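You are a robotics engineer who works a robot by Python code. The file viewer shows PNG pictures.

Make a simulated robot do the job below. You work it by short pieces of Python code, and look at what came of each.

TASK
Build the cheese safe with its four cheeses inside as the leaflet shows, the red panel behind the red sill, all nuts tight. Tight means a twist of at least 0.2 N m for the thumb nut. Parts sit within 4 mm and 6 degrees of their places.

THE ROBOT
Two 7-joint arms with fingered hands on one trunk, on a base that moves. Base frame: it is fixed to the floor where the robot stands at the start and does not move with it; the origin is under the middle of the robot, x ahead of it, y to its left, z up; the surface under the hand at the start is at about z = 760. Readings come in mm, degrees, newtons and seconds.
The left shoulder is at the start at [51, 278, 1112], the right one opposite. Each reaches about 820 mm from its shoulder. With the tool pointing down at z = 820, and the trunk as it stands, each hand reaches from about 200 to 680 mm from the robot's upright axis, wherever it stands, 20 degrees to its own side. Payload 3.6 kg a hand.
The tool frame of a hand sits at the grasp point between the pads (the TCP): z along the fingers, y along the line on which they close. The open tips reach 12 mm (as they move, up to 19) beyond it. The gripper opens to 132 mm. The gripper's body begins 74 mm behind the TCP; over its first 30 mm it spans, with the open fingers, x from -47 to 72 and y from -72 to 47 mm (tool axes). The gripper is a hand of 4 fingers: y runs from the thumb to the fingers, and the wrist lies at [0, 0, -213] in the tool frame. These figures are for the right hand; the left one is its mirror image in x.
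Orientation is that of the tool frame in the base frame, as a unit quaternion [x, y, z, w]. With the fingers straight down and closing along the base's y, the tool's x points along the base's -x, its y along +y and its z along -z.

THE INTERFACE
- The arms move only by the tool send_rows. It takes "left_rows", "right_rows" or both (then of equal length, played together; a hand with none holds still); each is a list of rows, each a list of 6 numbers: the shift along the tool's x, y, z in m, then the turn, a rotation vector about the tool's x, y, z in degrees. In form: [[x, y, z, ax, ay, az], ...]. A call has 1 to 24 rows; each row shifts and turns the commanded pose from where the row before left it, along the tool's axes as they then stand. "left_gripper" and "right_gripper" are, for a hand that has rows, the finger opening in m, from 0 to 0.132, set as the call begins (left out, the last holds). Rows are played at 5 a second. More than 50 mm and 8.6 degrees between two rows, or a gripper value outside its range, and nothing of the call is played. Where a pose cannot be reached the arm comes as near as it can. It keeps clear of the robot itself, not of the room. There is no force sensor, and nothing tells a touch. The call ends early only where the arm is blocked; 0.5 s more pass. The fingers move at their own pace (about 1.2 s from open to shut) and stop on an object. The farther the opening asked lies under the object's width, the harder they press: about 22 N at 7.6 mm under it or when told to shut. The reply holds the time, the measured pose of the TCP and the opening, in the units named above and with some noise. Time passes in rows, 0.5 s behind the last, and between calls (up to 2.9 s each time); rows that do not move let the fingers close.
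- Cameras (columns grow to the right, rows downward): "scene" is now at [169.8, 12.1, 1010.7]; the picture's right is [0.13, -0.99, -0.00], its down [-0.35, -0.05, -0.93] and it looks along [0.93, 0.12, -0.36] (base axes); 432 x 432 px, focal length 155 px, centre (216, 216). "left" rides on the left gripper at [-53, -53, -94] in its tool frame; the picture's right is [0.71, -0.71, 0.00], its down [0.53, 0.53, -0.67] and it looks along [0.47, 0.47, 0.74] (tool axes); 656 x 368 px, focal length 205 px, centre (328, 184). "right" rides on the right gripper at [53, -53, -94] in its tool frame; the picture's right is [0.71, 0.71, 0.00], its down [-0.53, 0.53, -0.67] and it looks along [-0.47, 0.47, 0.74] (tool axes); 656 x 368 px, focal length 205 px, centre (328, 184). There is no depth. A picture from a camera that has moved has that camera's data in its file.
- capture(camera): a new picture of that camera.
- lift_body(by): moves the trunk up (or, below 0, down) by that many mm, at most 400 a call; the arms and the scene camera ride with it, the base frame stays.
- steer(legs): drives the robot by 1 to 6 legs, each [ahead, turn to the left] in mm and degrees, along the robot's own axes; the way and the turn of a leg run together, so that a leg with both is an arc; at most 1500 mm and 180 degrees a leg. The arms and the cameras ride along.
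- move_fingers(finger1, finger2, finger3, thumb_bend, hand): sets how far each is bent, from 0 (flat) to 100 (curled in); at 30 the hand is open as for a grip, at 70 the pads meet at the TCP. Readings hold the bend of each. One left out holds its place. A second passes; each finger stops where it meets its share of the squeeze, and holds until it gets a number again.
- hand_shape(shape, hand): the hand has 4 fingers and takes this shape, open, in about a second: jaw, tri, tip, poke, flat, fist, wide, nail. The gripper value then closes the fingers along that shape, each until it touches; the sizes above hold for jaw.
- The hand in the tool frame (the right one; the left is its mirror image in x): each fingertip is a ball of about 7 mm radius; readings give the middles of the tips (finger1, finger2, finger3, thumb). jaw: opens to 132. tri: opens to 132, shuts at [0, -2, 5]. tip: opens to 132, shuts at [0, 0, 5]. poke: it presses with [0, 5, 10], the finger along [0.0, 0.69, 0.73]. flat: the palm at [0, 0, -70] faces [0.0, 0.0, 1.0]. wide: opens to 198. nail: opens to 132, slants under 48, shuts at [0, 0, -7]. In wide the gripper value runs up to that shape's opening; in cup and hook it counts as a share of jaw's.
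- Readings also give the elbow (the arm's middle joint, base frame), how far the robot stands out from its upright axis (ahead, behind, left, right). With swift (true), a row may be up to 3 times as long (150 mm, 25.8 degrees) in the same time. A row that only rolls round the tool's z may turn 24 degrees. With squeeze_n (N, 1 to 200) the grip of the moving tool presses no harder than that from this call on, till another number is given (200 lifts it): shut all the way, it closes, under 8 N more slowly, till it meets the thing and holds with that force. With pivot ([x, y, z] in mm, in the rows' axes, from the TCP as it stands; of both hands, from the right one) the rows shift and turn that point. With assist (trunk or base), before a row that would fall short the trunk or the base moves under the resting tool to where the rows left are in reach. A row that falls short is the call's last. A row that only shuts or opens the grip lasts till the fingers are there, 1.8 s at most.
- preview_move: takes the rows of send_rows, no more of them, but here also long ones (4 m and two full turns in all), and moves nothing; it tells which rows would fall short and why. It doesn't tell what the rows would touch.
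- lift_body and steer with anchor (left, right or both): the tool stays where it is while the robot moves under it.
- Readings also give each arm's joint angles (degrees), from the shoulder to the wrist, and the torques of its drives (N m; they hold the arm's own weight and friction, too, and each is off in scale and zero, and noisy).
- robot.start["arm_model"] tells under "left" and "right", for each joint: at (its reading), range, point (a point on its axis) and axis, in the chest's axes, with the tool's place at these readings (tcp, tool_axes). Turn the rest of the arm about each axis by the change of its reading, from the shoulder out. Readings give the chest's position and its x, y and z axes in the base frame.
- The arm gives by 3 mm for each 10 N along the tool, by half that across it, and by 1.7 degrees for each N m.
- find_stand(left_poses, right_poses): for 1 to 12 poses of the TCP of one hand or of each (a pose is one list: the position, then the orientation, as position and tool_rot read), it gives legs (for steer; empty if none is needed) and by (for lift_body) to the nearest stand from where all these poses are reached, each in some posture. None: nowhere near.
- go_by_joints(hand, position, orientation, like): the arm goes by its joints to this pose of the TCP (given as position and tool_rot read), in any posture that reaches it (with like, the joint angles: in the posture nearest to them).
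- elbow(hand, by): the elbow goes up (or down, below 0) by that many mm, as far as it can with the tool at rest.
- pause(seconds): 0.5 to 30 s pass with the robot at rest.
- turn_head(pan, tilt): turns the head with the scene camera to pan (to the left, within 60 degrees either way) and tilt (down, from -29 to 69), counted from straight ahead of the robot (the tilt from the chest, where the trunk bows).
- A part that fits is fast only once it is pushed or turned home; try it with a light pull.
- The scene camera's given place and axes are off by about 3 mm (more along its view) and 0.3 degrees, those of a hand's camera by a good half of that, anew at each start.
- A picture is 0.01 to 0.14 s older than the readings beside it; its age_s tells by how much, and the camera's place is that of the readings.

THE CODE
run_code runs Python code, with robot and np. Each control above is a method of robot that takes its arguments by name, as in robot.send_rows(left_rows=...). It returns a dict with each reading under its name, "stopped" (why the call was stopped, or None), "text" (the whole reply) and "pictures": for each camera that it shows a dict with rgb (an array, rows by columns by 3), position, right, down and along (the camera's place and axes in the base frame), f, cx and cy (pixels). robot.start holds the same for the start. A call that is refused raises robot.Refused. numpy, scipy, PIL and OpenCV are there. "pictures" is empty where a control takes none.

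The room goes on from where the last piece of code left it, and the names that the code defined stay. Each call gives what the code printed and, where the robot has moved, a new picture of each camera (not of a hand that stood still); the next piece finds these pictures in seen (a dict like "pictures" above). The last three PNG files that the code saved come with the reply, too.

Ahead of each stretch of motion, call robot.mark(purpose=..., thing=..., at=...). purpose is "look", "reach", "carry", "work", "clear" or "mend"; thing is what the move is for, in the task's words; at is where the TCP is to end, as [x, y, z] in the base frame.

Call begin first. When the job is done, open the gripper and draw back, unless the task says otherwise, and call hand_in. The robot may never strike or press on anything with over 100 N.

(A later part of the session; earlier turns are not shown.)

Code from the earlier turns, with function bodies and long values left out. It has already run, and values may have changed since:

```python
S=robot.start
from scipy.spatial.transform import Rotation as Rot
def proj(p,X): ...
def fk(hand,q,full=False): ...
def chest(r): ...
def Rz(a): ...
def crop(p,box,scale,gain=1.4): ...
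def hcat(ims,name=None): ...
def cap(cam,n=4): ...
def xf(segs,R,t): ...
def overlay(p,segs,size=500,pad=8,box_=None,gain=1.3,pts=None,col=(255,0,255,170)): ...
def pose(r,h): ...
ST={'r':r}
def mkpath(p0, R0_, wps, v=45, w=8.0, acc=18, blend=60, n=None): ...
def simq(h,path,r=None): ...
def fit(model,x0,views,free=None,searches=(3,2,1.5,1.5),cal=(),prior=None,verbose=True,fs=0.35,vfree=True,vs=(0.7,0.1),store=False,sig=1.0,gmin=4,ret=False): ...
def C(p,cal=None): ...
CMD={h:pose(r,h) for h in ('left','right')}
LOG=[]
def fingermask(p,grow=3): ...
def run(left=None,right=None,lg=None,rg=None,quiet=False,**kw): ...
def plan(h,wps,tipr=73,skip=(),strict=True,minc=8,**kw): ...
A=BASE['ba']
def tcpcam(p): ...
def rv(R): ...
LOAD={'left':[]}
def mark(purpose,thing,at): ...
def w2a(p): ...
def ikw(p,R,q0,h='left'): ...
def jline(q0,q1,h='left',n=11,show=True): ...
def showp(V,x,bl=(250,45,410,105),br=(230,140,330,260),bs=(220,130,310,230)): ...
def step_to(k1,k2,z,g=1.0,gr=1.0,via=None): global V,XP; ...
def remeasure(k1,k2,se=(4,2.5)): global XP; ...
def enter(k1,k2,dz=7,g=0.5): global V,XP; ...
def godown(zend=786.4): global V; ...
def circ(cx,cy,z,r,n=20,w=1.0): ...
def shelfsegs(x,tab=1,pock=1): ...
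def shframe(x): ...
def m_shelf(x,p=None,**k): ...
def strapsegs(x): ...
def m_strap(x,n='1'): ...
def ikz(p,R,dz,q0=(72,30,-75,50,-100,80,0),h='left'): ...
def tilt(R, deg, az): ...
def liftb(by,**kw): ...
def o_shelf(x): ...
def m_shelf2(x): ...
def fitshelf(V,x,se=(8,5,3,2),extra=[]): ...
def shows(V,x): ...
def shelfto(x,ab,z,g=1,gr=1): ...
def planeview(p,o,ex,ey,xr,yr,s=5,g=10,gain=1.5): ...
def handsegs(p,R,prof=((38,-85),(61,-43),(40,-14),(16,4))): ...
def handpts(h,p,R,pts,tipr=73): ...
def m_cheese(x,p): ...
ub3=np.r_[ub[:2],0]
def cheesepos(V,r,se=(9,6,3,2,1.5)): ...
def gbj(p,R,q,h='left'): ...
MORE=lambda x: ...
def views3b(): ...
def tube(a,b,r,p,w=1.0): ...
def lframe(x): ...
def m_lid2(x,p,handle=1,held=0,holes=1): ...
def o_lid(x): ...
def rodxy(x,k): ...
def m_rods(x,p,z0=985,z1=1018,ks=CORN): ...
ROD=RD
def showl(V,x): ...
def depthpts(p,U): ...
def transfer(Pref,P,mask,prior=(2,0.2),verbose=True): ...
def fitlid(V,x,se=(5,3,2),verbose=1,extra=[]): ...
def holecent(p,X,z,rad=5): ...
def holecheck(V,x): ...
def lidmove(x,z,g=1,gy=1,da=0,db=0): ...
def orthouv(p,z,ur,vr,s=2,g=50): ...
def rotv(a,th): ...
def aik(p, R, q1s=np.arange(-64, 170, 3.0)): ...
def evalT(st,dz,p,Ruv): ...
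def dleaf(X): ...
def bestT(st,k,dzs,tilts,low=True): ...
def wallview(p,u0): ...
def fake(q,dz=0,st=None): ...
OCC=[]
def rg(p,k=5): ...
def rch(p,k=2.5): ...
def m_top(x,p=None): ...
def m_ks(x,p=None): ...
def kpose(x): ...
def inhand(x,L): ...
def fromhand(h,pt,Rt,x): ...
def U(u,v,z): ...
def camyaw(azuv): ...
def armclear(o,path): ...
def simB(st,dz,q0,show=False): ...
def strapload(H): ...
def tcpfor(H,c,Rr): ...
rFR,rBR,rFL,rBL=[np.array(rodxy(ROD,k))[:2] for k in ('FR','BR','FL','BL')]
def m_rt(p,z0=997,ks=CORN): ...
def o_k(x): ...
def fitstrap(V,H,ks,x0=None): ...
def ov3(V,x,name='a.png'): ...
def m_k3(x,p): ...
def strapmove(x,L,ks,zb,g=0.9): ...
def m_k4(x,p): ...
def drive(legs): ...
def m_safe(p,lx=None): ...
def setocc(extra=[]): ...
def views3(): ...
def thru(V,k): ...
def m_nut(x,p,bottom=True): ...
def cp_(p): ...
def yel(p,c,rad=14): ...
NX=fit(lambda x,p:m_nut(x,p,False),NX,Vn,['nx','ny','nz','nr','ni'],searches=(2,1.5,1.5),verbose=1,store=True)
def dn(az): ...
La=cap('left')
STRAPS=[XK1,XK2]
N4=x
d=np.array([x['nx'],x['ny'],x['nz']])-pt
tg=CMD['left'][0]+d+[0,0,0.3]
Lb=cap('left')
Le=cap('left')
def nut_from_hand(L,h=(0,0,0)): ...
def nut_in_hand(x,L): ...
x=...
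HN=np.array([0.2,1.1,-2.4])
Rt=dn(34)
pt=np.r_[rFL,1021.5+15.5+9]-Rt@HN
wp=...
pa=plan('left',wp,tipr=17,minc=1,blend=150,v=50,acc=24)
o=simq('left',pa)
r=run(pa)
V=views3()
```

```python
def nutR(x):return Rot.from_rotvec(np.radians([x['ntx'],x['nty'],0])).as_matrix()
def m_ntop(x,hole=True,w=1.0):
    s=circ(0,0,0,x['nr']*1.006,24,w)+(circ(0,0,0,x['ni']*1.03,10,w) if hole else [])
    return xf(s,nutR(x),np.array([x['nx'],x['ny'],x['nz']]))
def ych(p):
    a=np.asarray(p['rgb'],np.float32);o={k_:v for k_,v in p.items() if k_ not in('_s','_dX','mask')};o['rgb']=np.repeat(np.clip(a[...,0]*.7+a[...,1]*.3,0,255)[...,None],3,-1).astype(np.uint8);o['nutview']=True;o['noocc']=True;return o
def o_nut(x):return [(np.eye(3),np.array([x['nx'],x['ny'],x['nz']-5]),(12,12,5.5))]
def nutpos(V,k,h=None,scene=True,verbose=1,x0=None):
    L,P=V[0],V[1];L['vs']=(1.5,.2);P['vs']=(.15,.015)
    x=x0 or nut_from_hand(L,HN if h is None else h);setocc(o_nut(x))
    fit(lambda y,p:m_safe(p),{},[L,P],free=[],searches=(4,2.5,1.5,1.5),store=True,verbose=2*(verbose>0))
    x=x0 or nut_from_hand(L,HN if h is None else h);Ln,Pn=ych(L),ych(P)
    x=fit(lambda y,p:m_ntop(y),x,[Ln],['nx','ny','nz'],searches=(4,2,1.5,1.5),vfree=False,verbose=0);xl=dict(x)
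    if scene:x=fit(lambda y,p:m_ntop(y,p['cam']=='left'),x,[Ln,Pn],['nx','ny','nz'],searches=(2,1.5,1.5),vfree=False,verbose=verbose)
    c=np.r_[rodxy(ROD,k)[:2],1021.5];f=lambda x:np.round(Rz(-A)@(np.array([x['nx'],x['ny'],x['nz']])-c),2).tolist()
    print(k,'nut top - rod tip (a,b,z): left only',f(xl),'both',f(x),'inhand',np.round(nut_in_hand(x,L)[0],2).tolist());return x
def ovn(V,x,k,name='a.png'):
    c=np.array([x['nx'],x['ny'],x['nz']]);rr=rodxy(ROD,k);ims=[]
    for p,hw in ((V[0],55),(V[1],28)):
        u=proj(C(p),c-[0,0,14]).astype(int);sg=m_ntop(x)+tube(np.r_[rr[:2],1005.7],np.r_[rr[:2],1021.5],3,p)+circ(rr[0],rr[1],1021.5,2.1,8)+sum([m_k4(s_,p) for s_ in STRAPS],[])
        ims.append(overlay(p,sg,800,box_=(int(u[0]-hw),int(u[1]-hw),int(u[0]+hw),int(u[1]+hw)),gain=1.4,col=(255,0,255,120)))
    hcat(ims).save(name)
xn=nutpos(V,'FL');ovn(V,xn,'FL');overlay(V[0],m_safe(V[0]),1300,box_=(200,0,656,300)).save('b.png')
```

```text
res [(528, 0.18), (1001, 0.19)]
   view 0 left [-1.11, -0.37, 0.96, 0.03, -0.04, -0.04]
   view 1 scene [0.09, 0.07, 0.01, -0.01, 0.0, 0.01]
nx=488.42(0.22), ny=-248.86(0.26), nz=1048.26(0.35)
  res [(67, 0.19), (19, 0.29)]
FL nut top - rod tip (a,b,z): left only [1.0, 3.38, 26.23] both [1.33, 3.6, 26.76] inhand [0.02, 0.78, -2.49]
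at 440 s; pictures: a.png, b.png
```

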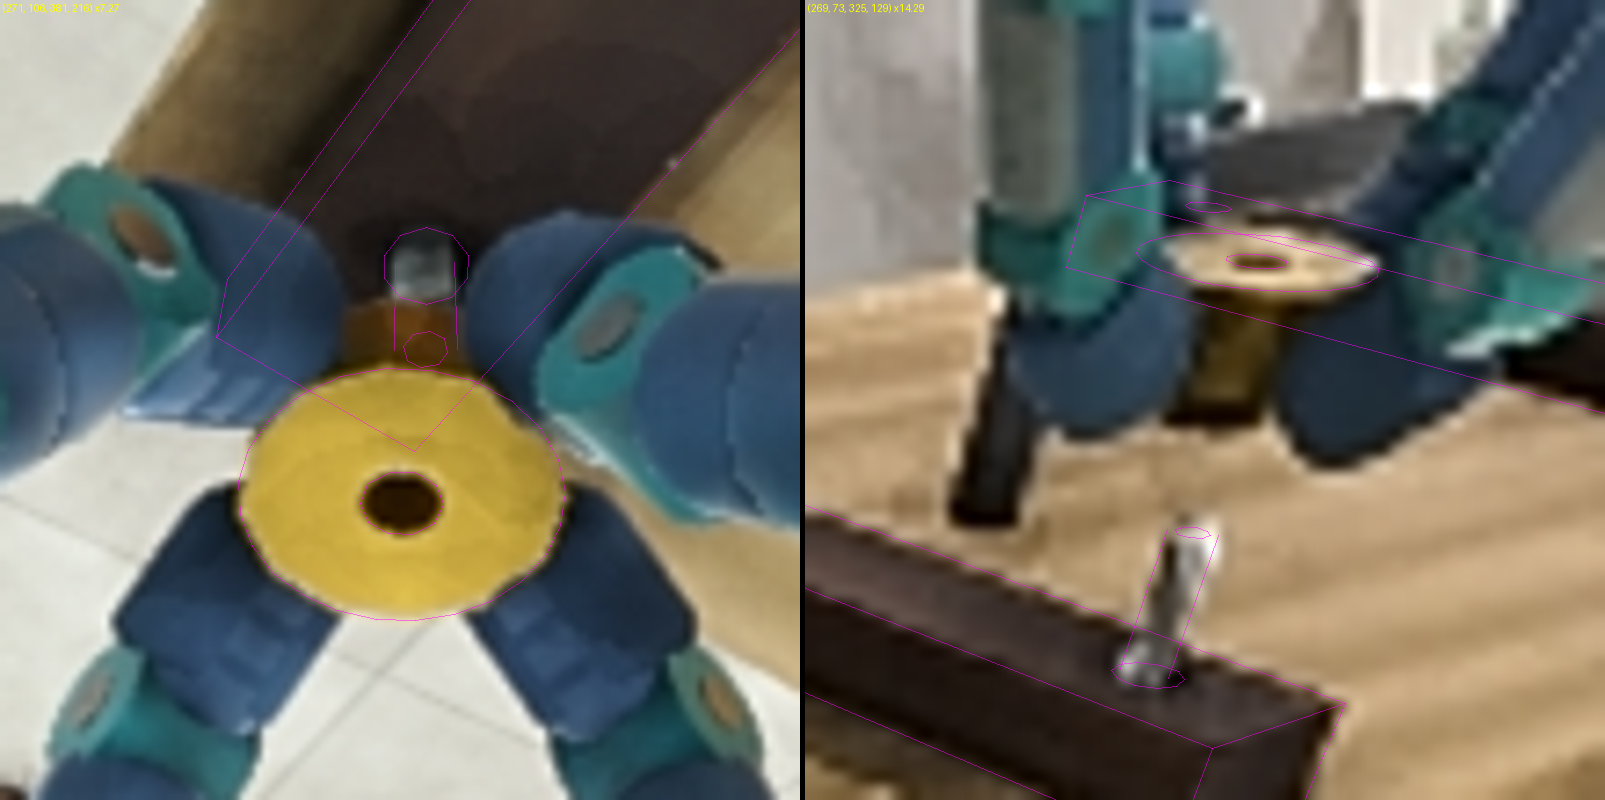

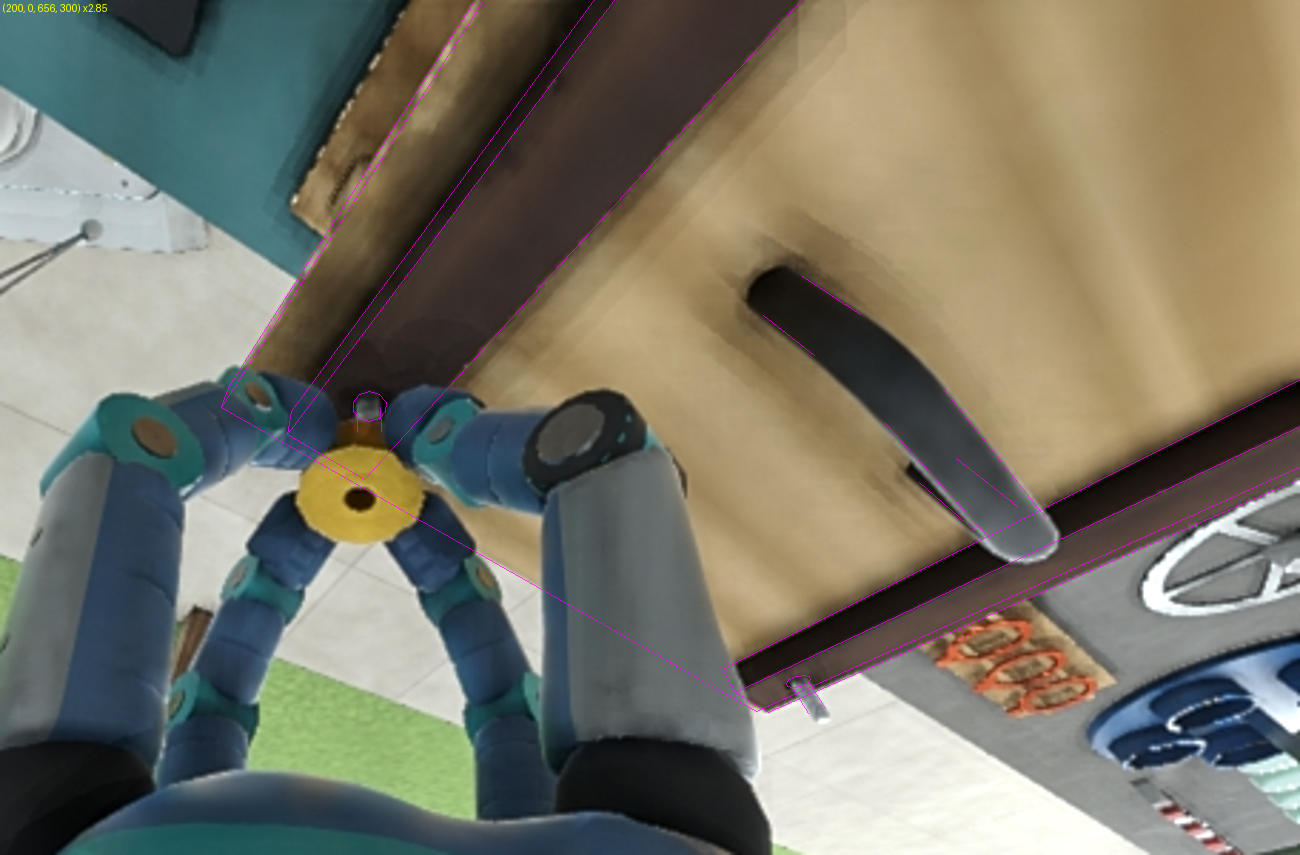

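```python
def nutmove(x,k,ztop,g):
    c=np.r_[rodxy(ROD,k)[:2],1021.5+ztop];d=c-[x['nx'],x['ny'],x['nz']];d[:2]*=g;print('move',np.round(Rz(-A)@d,2));return CMD['left'][0]+d
HN=nut_in_hand(xn,V[0])[0]
tg=nutmove(xn,'FL',19.5,0.8)
r=run(mkpath(*CMD['left'],[(tg+[0,0,3],None,4),(tg,None,2)]))
V=views3();V[0]['mask']=fingermask(V[0],2);xn=nutpos(V,'FL');ovn(V,xn,'FL')
```

```text
move [-1.1 -2.9 -7.3]
t=441.0 left pos [ 489.3 -254.4 1039.5] yaw -259.61 err [0.  1.  3.2] [-0.15, -0.18, 0.09] gap 23.0 stopped None
   q [81.9, 22.0, -62.9, 74.3, -99.2, 96.8, 116.6] elbow [541.0, 30.5, 1225.9] chest [87.5, 34.7, 1238.0] tq [15.37, 3.38, 6.94, 1.77, -0.23, 0.07, 0.03]

  res [(507, 0.19), (1000, 0.19)]
   view 0 left [-1.95, -0.02, -0.13, 0.05, -0.0, -0.05]
   view 1 scene [0.03, 0.06, 0.03, -0.01, -0.0, 0.0]
nx=489.31(0.21), ny=-252.78(0.27), nz=1040.86(0.36)
  res [(66, 0.19), (19, 0.26)]
FL nut top - rod tip (a,b,z): left only [0.6, -0.59, 18.87] both [0.91, -0.39, 19.36] inhand [-0.07, 0.62, -2.71]
at 441 s; pictures: scene, left, a.png
```

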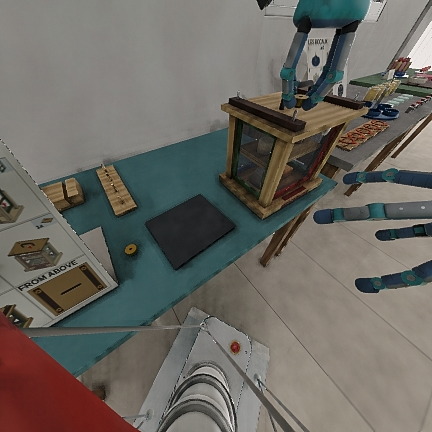

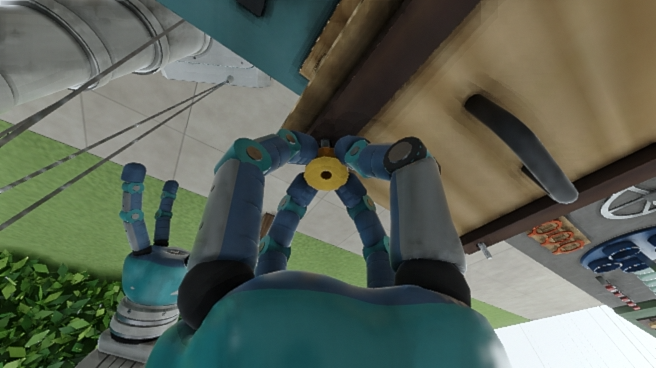

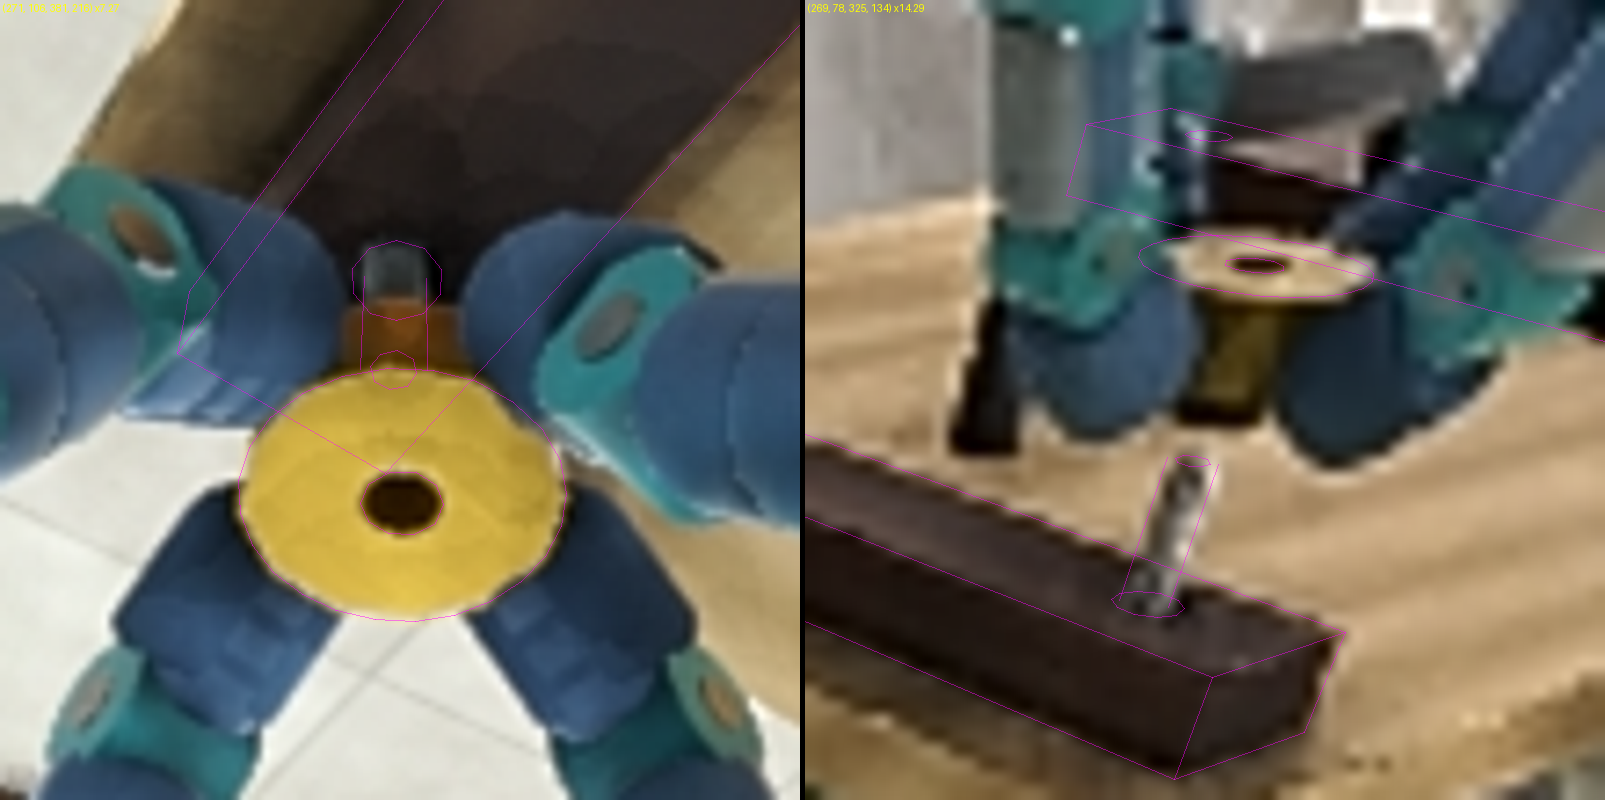

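```python
tg=nutmove(xn,'FL',13,0.4)
r=run([(tg+[0,0,z],CMD['left'][1]) for z in (5,3,1.5,0)]);print(r['left_fingertips'])
V=views3();V[0]['mask']=fingermask(V[0],2);xn=nutpos(V,'FL');ovn(V,xn,'FL')
```

```text
move [-0.4  0.2 -6.4]
t=442.3 left pos [ 487.4 -253.8 1033.2] yaw -259.61 err [-1.5  1.6  3.2] [-0.07, -0.09, 0.09] gap 23.0 stopped None
   q [81.4, 21.7, -63.3, 74.2, -99.6, 96.3, 116.6] elbow [534.2, 29.6, 1220.7] chest [87.4, 34.9, 1238.0] tq [15.61, 3.05, 7.04, 1.68, -0.24, -0.17, 0.03]
[[-17.8, -0.2, 4.3], [0.9, 16.0, 4.6], [16.3, 0.5, 3.1], [-0.1, -15.0, 3.4]]

  res [(459, 0.2), (977, 0.19)]
   view 0 left [-1.25, -0.83, 0.35, 0.09, 0.05, 0.01]
   view 1 scene [0.06, 0.07, 0.02, -0.01, 0.0, 0.0]
nx=488.69(0.26), ny=-253.56(0.34), nz=1033.48(0.50)
  res [(66, 0.23), (18, 0.6)]
FL nut top - rod tip (a,b,z): left only [-0.74, -1.48, 10.69] both [0.07, -0.93, 11.98] inhand [-0.33, 0.43, -3.16]
at 442 s; pictures: scene, left, a.png
```

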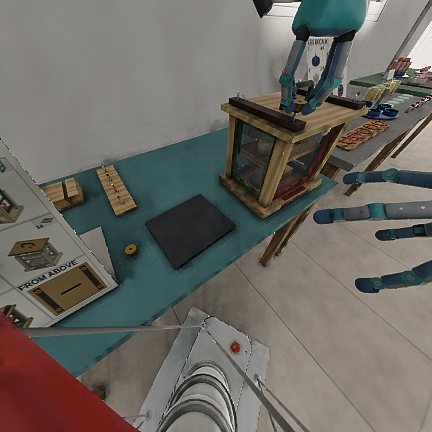

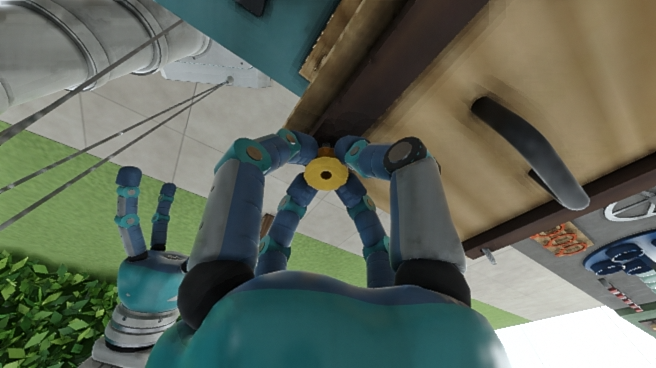

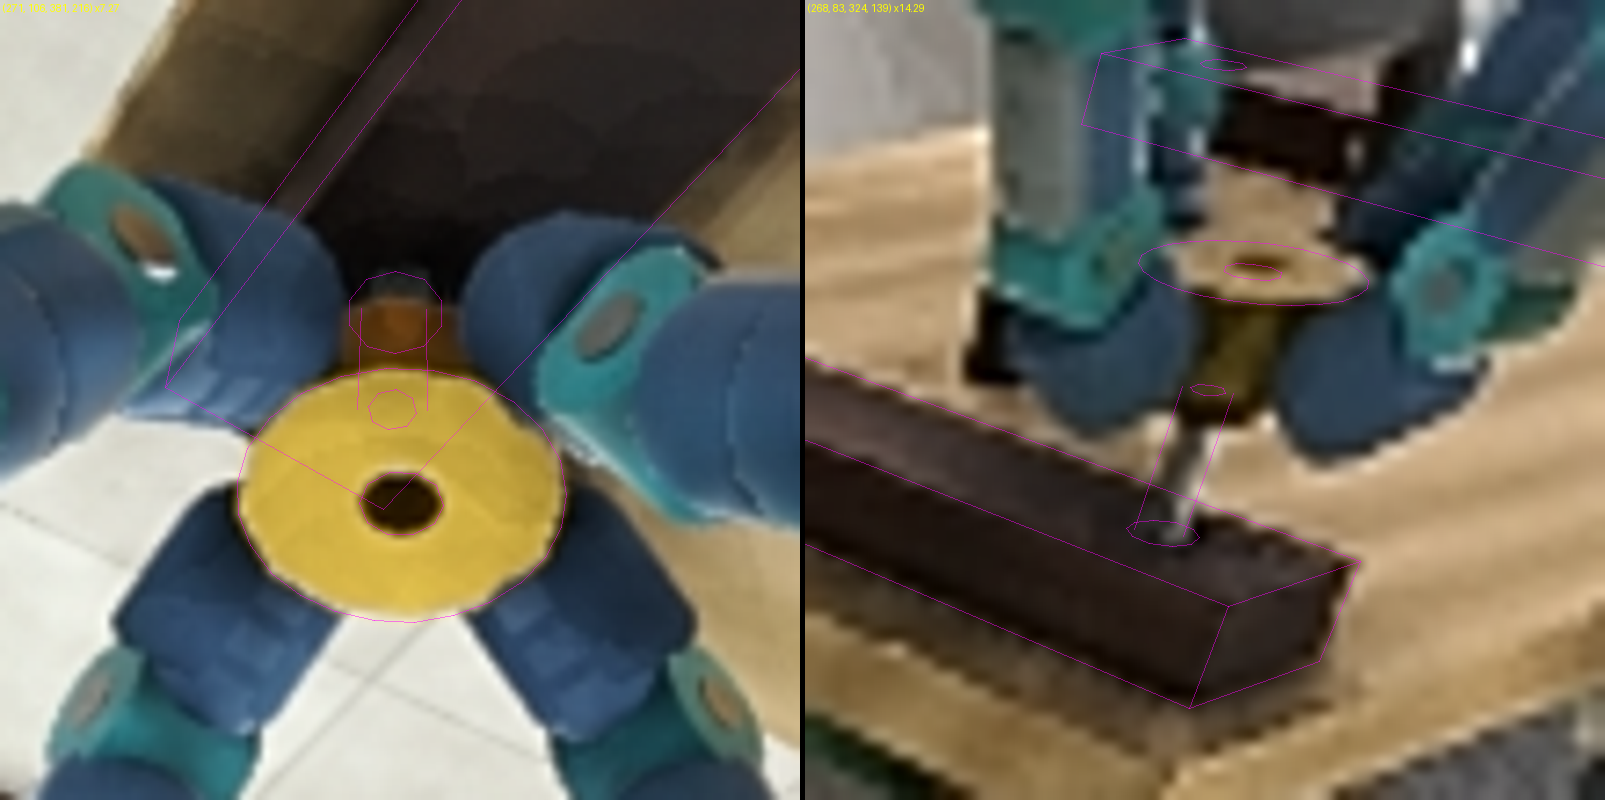

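```python
tg=CMD['left'][0]+[0,0,-3]
r=run([(tg+[0,0,z],CMD['left'][1]) for z in (1.5,0)]);print(r['left_fingertips'])
V=views3();V[0]['mask']=fingermask(V[0],2);xn=nutpos(V,'FL',scene=False);print(tcpcam(V[0])[0],CMD['left'][0]);ovn(V,xn,'FL')
```

```text
t=443.2 left pos [ 487.4 -255.  1030.1] yaw -259.61 err [-1.5  0.4  3.1] [-0.15, -0.18, 0.09] gap 23.0 stopped None
   q [81.2, 21.7, -63.4, 74.2, -99.8, 96.0, 116.6] elbow [537.2, 30.6, 1218.9] chest [87.5, 34.9, 1238.0] tq [15.27, 2.97, 6.95, 1.87, -0.17, -0.23, 0.01]
[[-17.8, -0.2, 4.3], [0.9, 16.0, 4.6], [16.3, 0.5, 3.1], [-0.1, -15.0, 3.4]]

  res [(471, 0.24), (969, 0.19)]
   view 0 left [-1.55, -0.08, 1.28, 0.14, -0.06, -0.19]
   view 1 scene [0.07, 0.05, 0.01, -0.01, 0.0, 0.0]
FL nut top - rod tip (a,b,z): left only [-1.1, -0.77, 9.55] both [-1.1, -0.77, 9.55] inhand [0.32, 1.17, -1.92]
[ 488.6 -253.3 1029.1] [ 488.9 -255.4 1027. ]
at 443 s; pictures: scene, a.png
```

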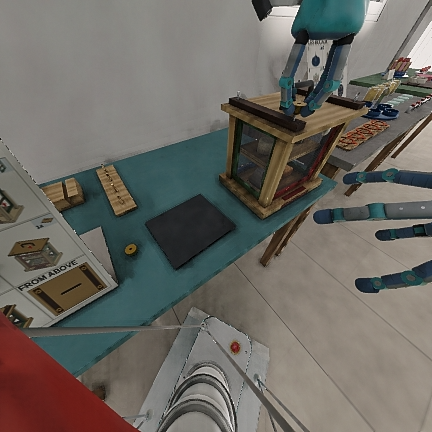

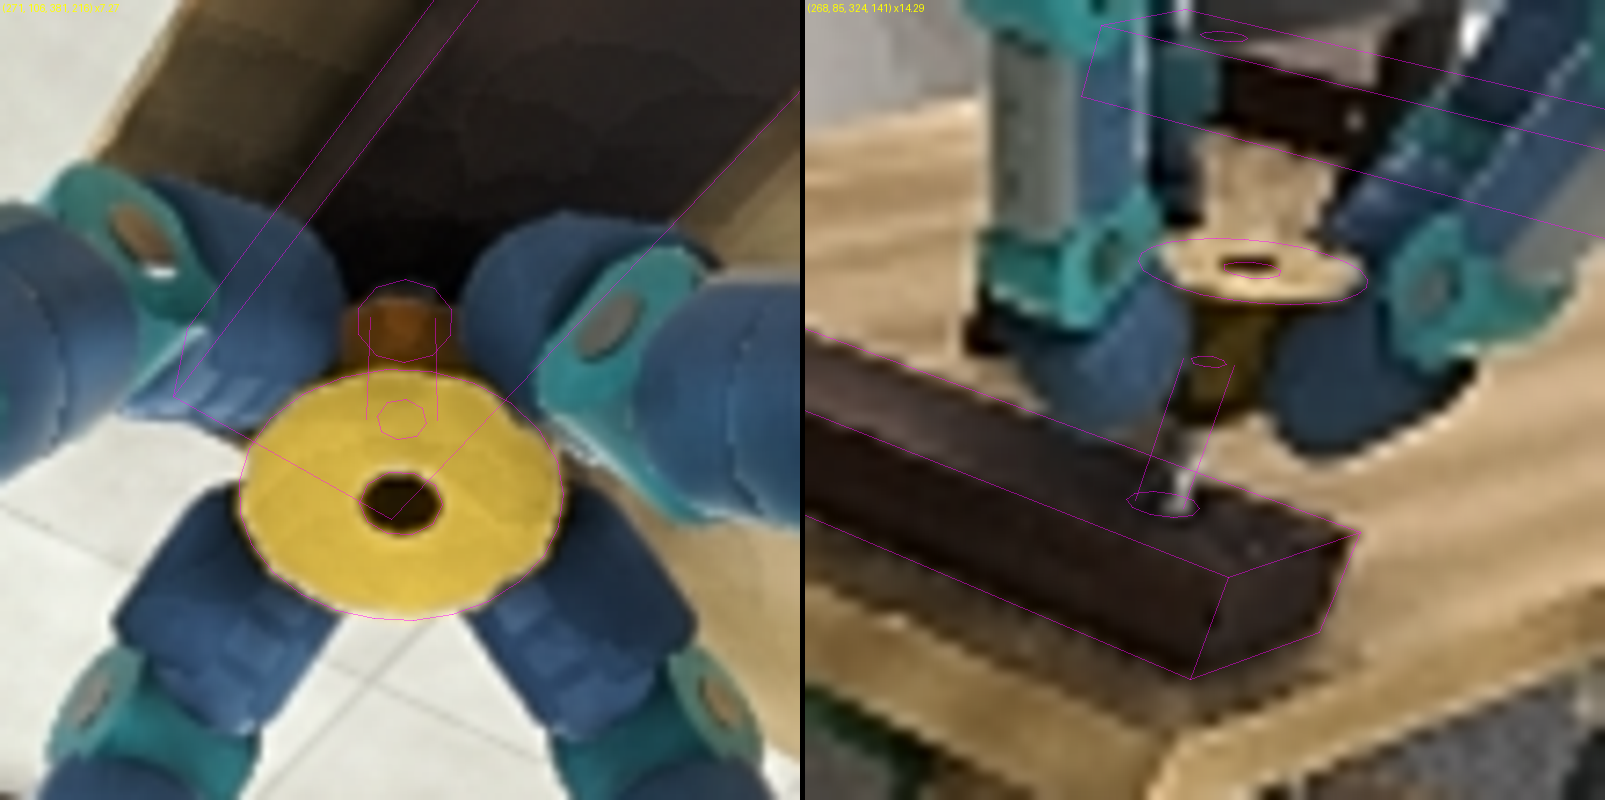

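```python
def zerr(r):return pose(r,'left')[0][2]-CMD['left'][0][2]
for i in range(3):
    tg=CMD['left'][0]+[0,0,-2.5]
    r=run([(tg+[0,0,z],CMD['left'][1]) for z in (1.2,0)]);print(r['left_fingertips'],tcpcam(r['pictures']['left']|{'cam':'left'})[0] if 'left' in r['pictures'] else '')
    if zerr(r)>4.2:break
V=views3();V[0]['mask']=fingermask(V[0],2);xn=nutpos(V,'FL',scene=False);print(tcpcam(V[0])[0],CMD['left'][0]);ovn(V,xn,'FL')
```

```text
t=444.1 left pos [ 486.4 -253.7 1029.1] yaw -259.61 err [-2.5  1.7  4.6] [-0.15, -0.18, 0.09] gap 23.0 stopped None
   q [81.0, 21.6, -63.6, 74.2, -99.9, 95.8, 116.6] elbow [538.8, 31.2, 1216.3] chest [87.6, 34.9, 1238.0] tq [15.51, 2.7, 6.95, 1.87, -0.12, -0.24, 0.04]
[[-17.8, -0.2, 4.3], [0.9, 16.0, 4.6], [16.3, 0.5, 3.1], [-0.1, -15.0, 3.4]] 

  res [(453, 0.23), (955, 0.19)]
   view 0 left [-1.62, -1.61, 2.47, -0.07, -0.01, -0.0]
   view 1 scene [0.07, 0.06, 0.02, -0.01, 0.0, 0.0]
FL nut top - rod tip (a,b,z): left only [-0.72, -1.55, 5.68] both [-0.72, -1.55, 5.68] inhand [0.29, 1.13, -1.93]
[ 489.2 -253.9 1025.3] [ 488.9 -255.4 1024.5]
at 444 s; pictures: scene, a.png
```

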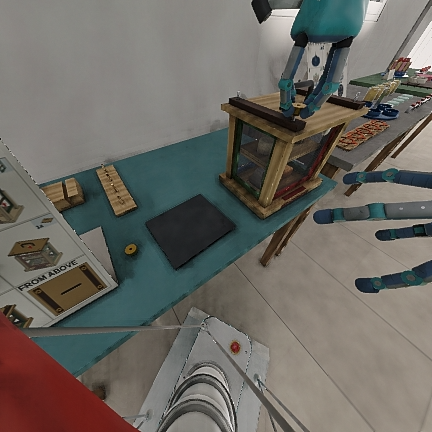

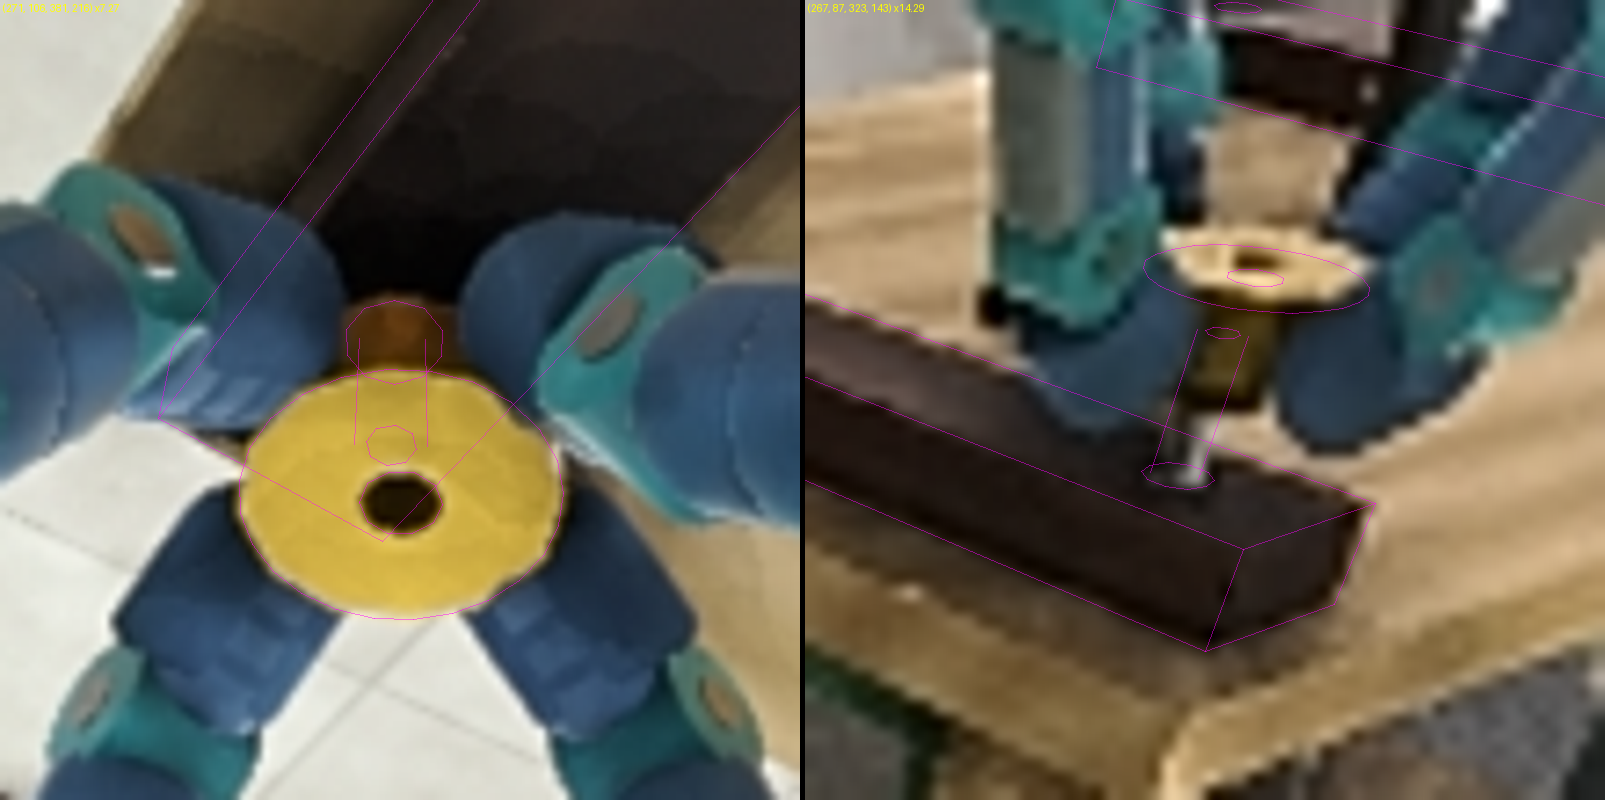

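```python
def fz(r,t0):
    q=np.array(r['left_joint angles']);pp,RR,pts,axs=fk('left',q,True);J=np.cross(axs,pp-pts)/1000;dt=np.array(r['left_joint torques'])-t0
    w=1/np.array([.4,.4,.25,.25,.08,.1,1.]);F=np.linalg.lstsq(J*w[:,None],-dt*w,rcond=None)[0];return np.round(Rz(-A)@chest(r)[1]@F,1)
def fkpos(r):
    c,Rc=chest(r);return c+Rc@fk('left',np.array(r['left_joint angles']))[0]
T0=np.array([15.31,3.6,6.97,1.8,-0.22,0.06,0.03])
for l in LOG[-5:]:print(np.round(l[2][0],1),fz(dict(ST['r'],**{'left_joint angles':l[4],'left_joint torques':l[5]}),T0),np.round(fkpos(dict(ST['r'],**{'left_joint angles':l[4]}))-l[2][0],1))
for i in range(3):
    tg=CMD['left'][0]+[0,0,-2.2]
    r=run([(tg+[0,0,z],CMD['left'][1]) for z in (1.1,0)]);F=fz(r,T0);print(r['left_fingertips'],F,np.round(fkpos(r)-CMD['left'][0],1))
    if F[2]>2.2:break
V=views3();V[0]['mask']=fingermask(V[0],2);xn=nutpos(V,'FL',scene=False);print(tcpcam(V[0])[0],CMD['left'][0]);ovn(V,xn,'FL')
```

```text
[ 489.4 -252.3 1043.6] [-0.1 -0.1 -0.2] [-0.7  2.6  4.9]
[ 489.3 -255.4 1036.3] [0.  0.  0.1] [-0.1  1.4  4.5]
[ 488.9 -255.4 1030. ] [0.6 1.  0.2] [-0.7  1.1  4.3]
[ 488.9 -255.4 1027. ] [1.  1.  0.8] [-0.3  0.8  5.2]
[ 488.9 -255.4 1024.5] [1.2 0.9 0.6] [-1.  1.  5.]
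t=445.0 left pos [ 488.1 -253.5 1026.1] yaw -259.61 err [-0.8  1.9  3.8] [-0.15, -0.18, 0.09] gap 23.1 stopped None
   q [80.8, 21.6, -63.7, 74.2, -100.1, 95.6, 116.5] elbow [537.2, 30.1, 1219.3] chest [87.6, 34.9, 1238.0] tq [15.34, 2.62, 6.97, 1.88, -0.09, -0.21, 0.01]
[[-17.8, -0.2, 4.3], [0.9, 16.0, 4.6], [15.3, 0.5, 2.9], [-0.1, -15.0, 3.4]] [1.3 0.8 0.7] [-0.4  1.   5.1]
t=445.9 left pos [ 488.1 -255.  1023. ] yaw -259.61 err [-0.8  0.4  2.9] [-0.07, -0.09, 0.09] gap 23.3 stopped None
   q [80.7, 21.5, -63.9, 73.9, -100.2, 95.4, 116.3] elbow [540.8, 31.7, 1217.5] chest [87.4, 35.0, 1238.0] tq [15.87, 3.22, 7.32, 1.48, -0.44, -0.39, 0.02]
[[-17.8, -0.2, 4.3], [0.9, 16.0, 4.6], [15.3, 0.5, 2.9], [-0.1, -15.0, 3.4]] [0.4 2.4 0.1] [0.2 0.8 5.1]
t=446.8 left pos [ 487.6 -253.9 1022.4] yaw -259.61 err [-1.3  1.5  4.5] [-0.15, -0.18, 0.09] gap 23.4 stopped None
   q [80.5, 21.5, -63.9, 74.2, -100.3, 95.2, 116.5] elbow [539.1, 30.5, 1213.5] chest [87.4, 35.0, 1238.0] tq [14.81, 2.8, 6.59, 1.67, -0.14, -0.31, 0.01]
[[-16.1, 0.1, 3.9], [0.9, 16.0, 4.6], [15.3, 0.5, 2.9], [-0.1, -15.0, 3.4]] [1.2 1.3 2.1] [-1.2  0.8  6. ]

  res [(455, 0.28), (929, 0.18)]
   view 0 left [-1.81, -0.33, 0.32, 0.19, -0.05, -0.13]
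   view 1 scene [0.05, 0.05, 0.01, -0.01, 0.0, 0.0]
FL nut top - rod tip (a,b,z): left only [-0.42, -0.4, 1.77] both [-0.42, -0.4, 1.77] inhand [0.06, 0.86, -2.61]
[ 488.9 -253.  1020.7] [ 488.9 -255.4 1017.9]
at 447 s; pictures: scene, left, a.png
```

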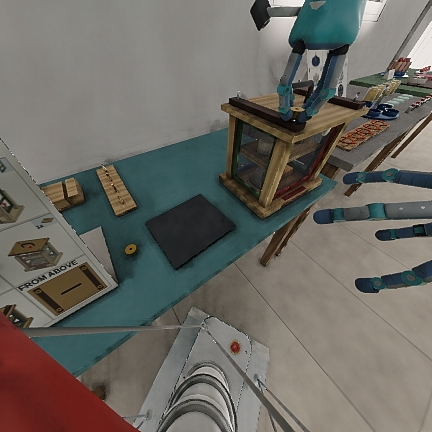

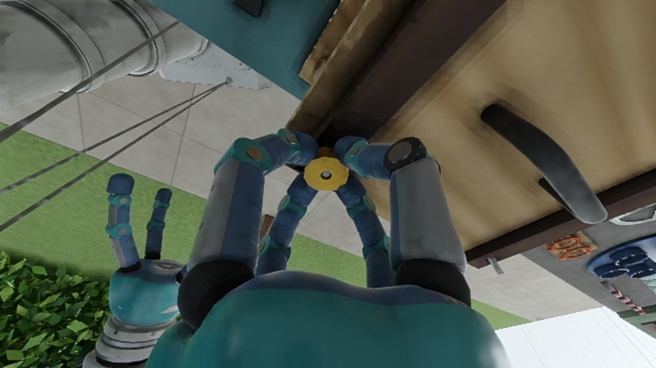

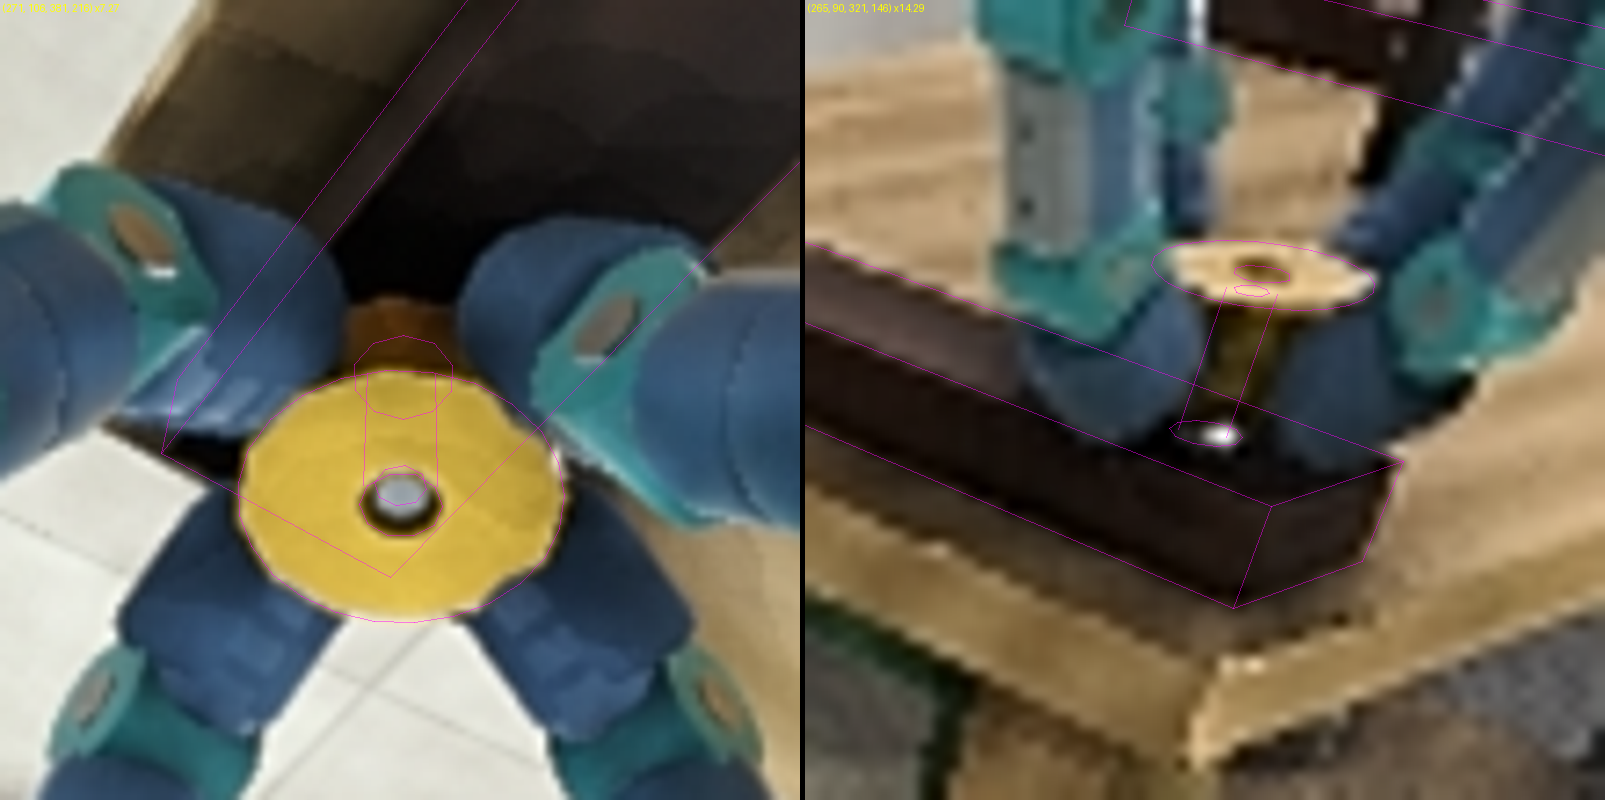

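```python
def roll(deg,dz=0,step=24,lg=None,pre=None,**kw):
    n=int(np.ceil(abs(deg)/step-1e-9));rows=[];p,R=CMD['left']
    if dz or pre is not None:
        d=np.array([0,0,dz],float)+(pre if pre is not None else 0);rows.append(list(R.T@d/1000)+[0,0,0]);p=p+d
    rows+=[[0,0,0,0,0,deg/n]]*n
    a=dict(left_rows=[[float(v) for v in w] for w in rows],**kw)
    if lg is not None:a['left_gripper']=lg/1000
    r=robot.send_rows(**a);ST['r']=r;CMD['left']=(p,R@Rz(deg));LOG.append(('left',r['clock'],CMD['left'],pose(r,'left'),r['left_joint angles'],r['left_joint torques']))
    extra=[l for l in r['text'].split('\n') if l.split(':')[0] not in S and l.split(':')[0]!='' and 'joints allow' not in l]
    print('t',r['clock'],r['stopped'],extra,'j7',r['left_joint angles'][6],'tq7',r['left_joint torques'][6],'F',fz(r,T0),'fk',np.round(fkpos(r)-p,1),'roterr',rv(pose(r,'left')[1]@CMD['left'][1].T),'gap',r['left_finger_gap'],r['left_fingertips'])
    return r
def nutcrop(L,s=8):return crop(L,(296,140,356,200),s,1.3)
mark('work','thumb nut',CMD['left'][0])
ims=[nutcrop(V[0])]
for i in range(3):
    r=roll(94,dz=-0.7 if i==0 else 0,step=23.5);ims.append(nutcrop(cap('left')))
    if abs(r['left_joint torques'][6])>0.25:break
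hcat(ims).save('a.png');crop(cap('scene'),(265,90,321,146),14,1.4).save('b.png')
```

```text
t 448.3 None [] j7 22.4 tq7 -0.01 F [0.1 2.4 2.2] fk [-1.   1.5  5.8] roterr [-0.4  0.3 -0.3] gap 23.3 [[-16.1, 0.1, 3.9], [0.9, 16.0, 4.6], [15.3, 0.5, 2.9], [0.1, -15.8, 3.6]]
t 449.6 None [] j7 -71.2 tq7 -0.04 F [-0.5  2.7  2.1] fk [-1.   2.1  6.1] roterr [-0.2  0.2 -0.2] gap 23.3 [[-16.1, 0.1, 3.9], [0.9, 16.0, 4.6], [15.3, 0.5, 2.9], [0.1, -15.8, 3.6]]
t 450.9 None [] j7 -165.3 tq7 -0.03 F [1.2 2.9 2.6] fk [-0.3  1.4  6. ] roterr [ 0.   0.  -0.1] gap 23.1 [[-16.1, 0.1, 3.9], [0.9, 16.0, 4.6], [15.3, 0.5, 2.9], [0.0, -16.3, 4.3]]
at 451 s; pictures: scene, left, a.png, b.png
```

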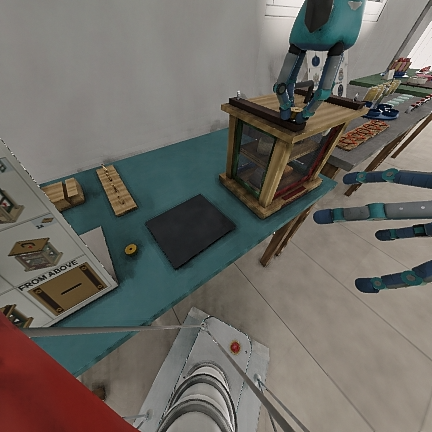

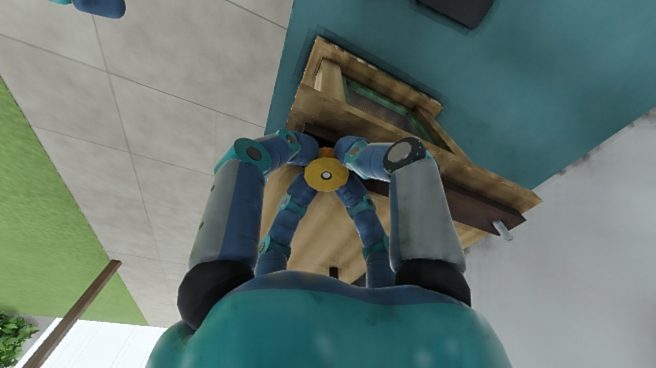

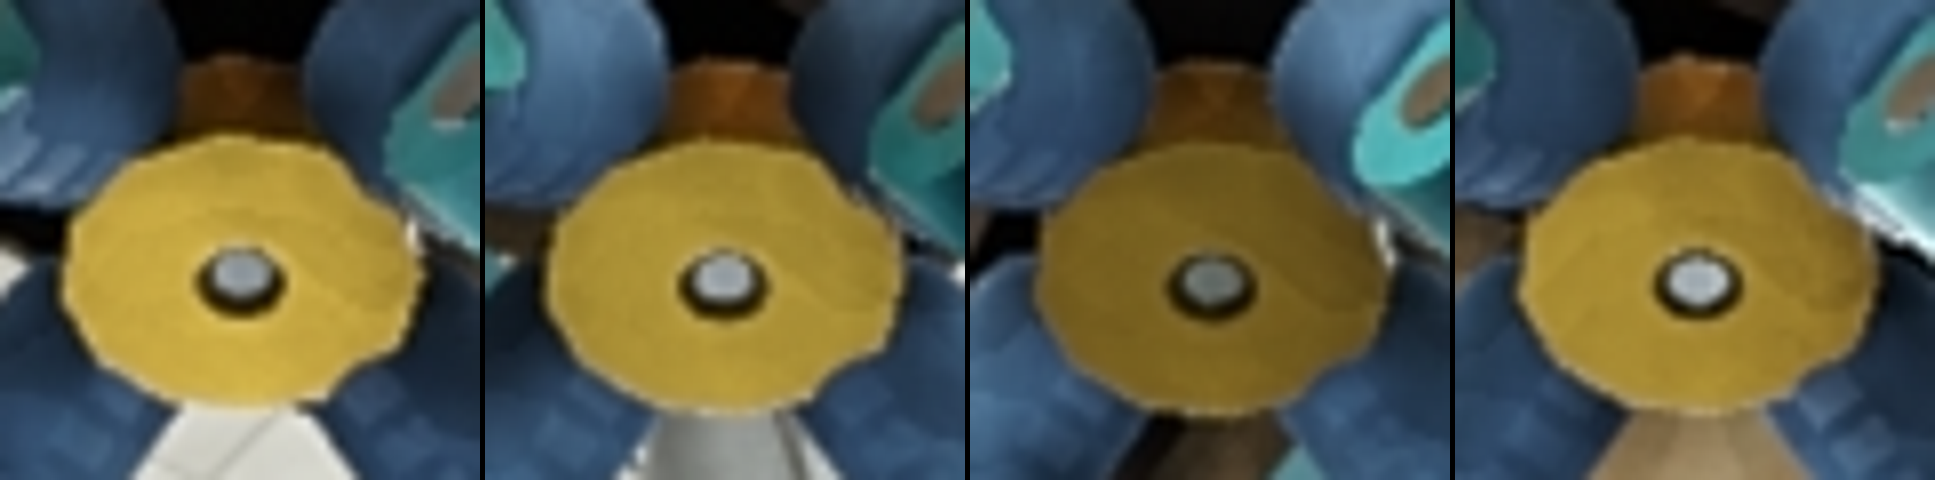

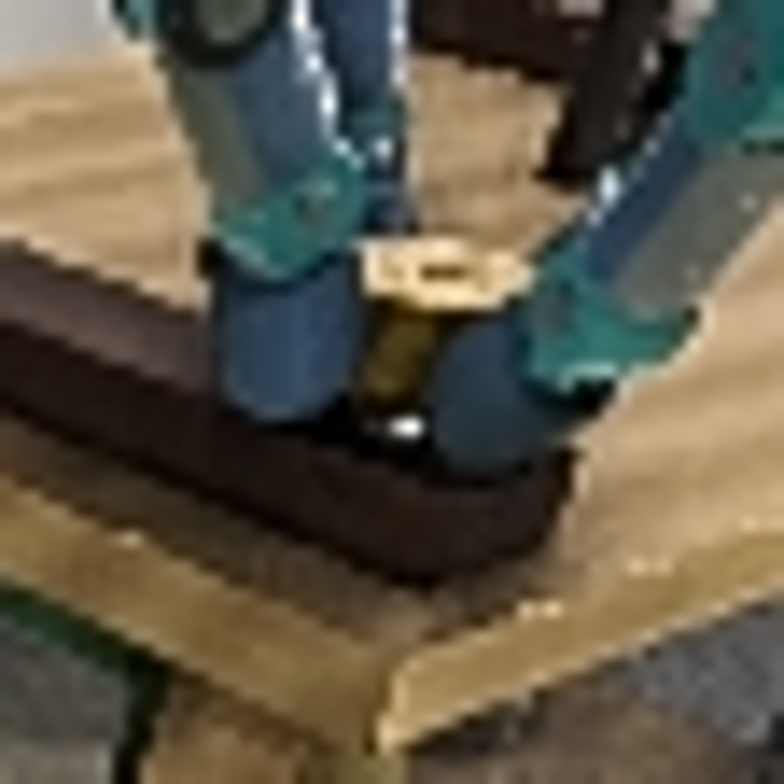

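```python
def rewind(to=166,lg=38,pre=None):
    j=ST['r']['left_joint angles'][6];deg=-(to-j);n=int(np.ceil(abs(deg)/24));p,R=CMD['left']
    rows=[[0]*6]+([list(R.T@np.array(pre,float)/1000)+[0,0,0]] if pre is not None else [])+[[0,0,0,0,0,deg/n]]*n
    r=robot.send_rows(left_rows=[[float(v) for v in w] for w in rows],left_gripper=lg/1000);ST['r']=r;CMD['left']=(p+(pre if pre is not None else 0),R@Rz(deg))
    print('rewound t',r['clock'],r['stopped'],'j7',r['left_joint angles'][6],'tq7',r['left_joint torques'][6],'F',fz(r,T0),'fk',np.round(fkpos(r)-CMD['left'][0],1),'gap',r['left_finger_gap']);return r
def griproll(deg,lg=18,**kw):
    n=int(np.ceil(abs(deg)/24-1e-9));p,R=CMD['left']
    r=robot.send_rows(left_rows=[[0.]*6]+[[0,0,0,0,0,float(deg/n)]]*n,left_gripper=lg/1000,**kw);ST['r']=r;CMD['left']=(p,R@Rz(deg))
    print('t',r['clock'],r['stopped'],'j7',r['left_joint angles'][6],'tq7',r['left_joint torques'][6],'F',fz(r,T0),'fk',np.round(fkpos(r)-p,1),'roterr',rv(pose(r,'left')[1]@CMD['left'][1].T),'gap',r['left_finger_gap'],r['left_fingertips']);return r
r=rewind(166,38,pre=0.6*ub3)
L=cap('left');L['mask']=fingermask(L,2);OCC[:]=[]
x=fit(lambda y,p:m_ntop(y),nut_from_hand(L,HN),[ych(L)],['nx','ny','nz'],searches=(4,2,1.5,1.5),vfree=False,verbose=0);print('nut in hand',nut_in_hand(x,L)[0])
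hcat([overlay(L,m_ntop(x),700,box_=(276,120,376,220)),crop(cap('scene'),(265,90,321,146),12.5,1.4)]).save('a.png')
```

```text
rewound t 455.4 None j7 165.1 tq7 0.04 F [-0.2 -0.3  0.3] fk [-1.2  1.7  5.6] gap 38.9
nut in hand [ 0.3  0.7 -3.5]
at 455 s; pictures: scene, left, a.png
```

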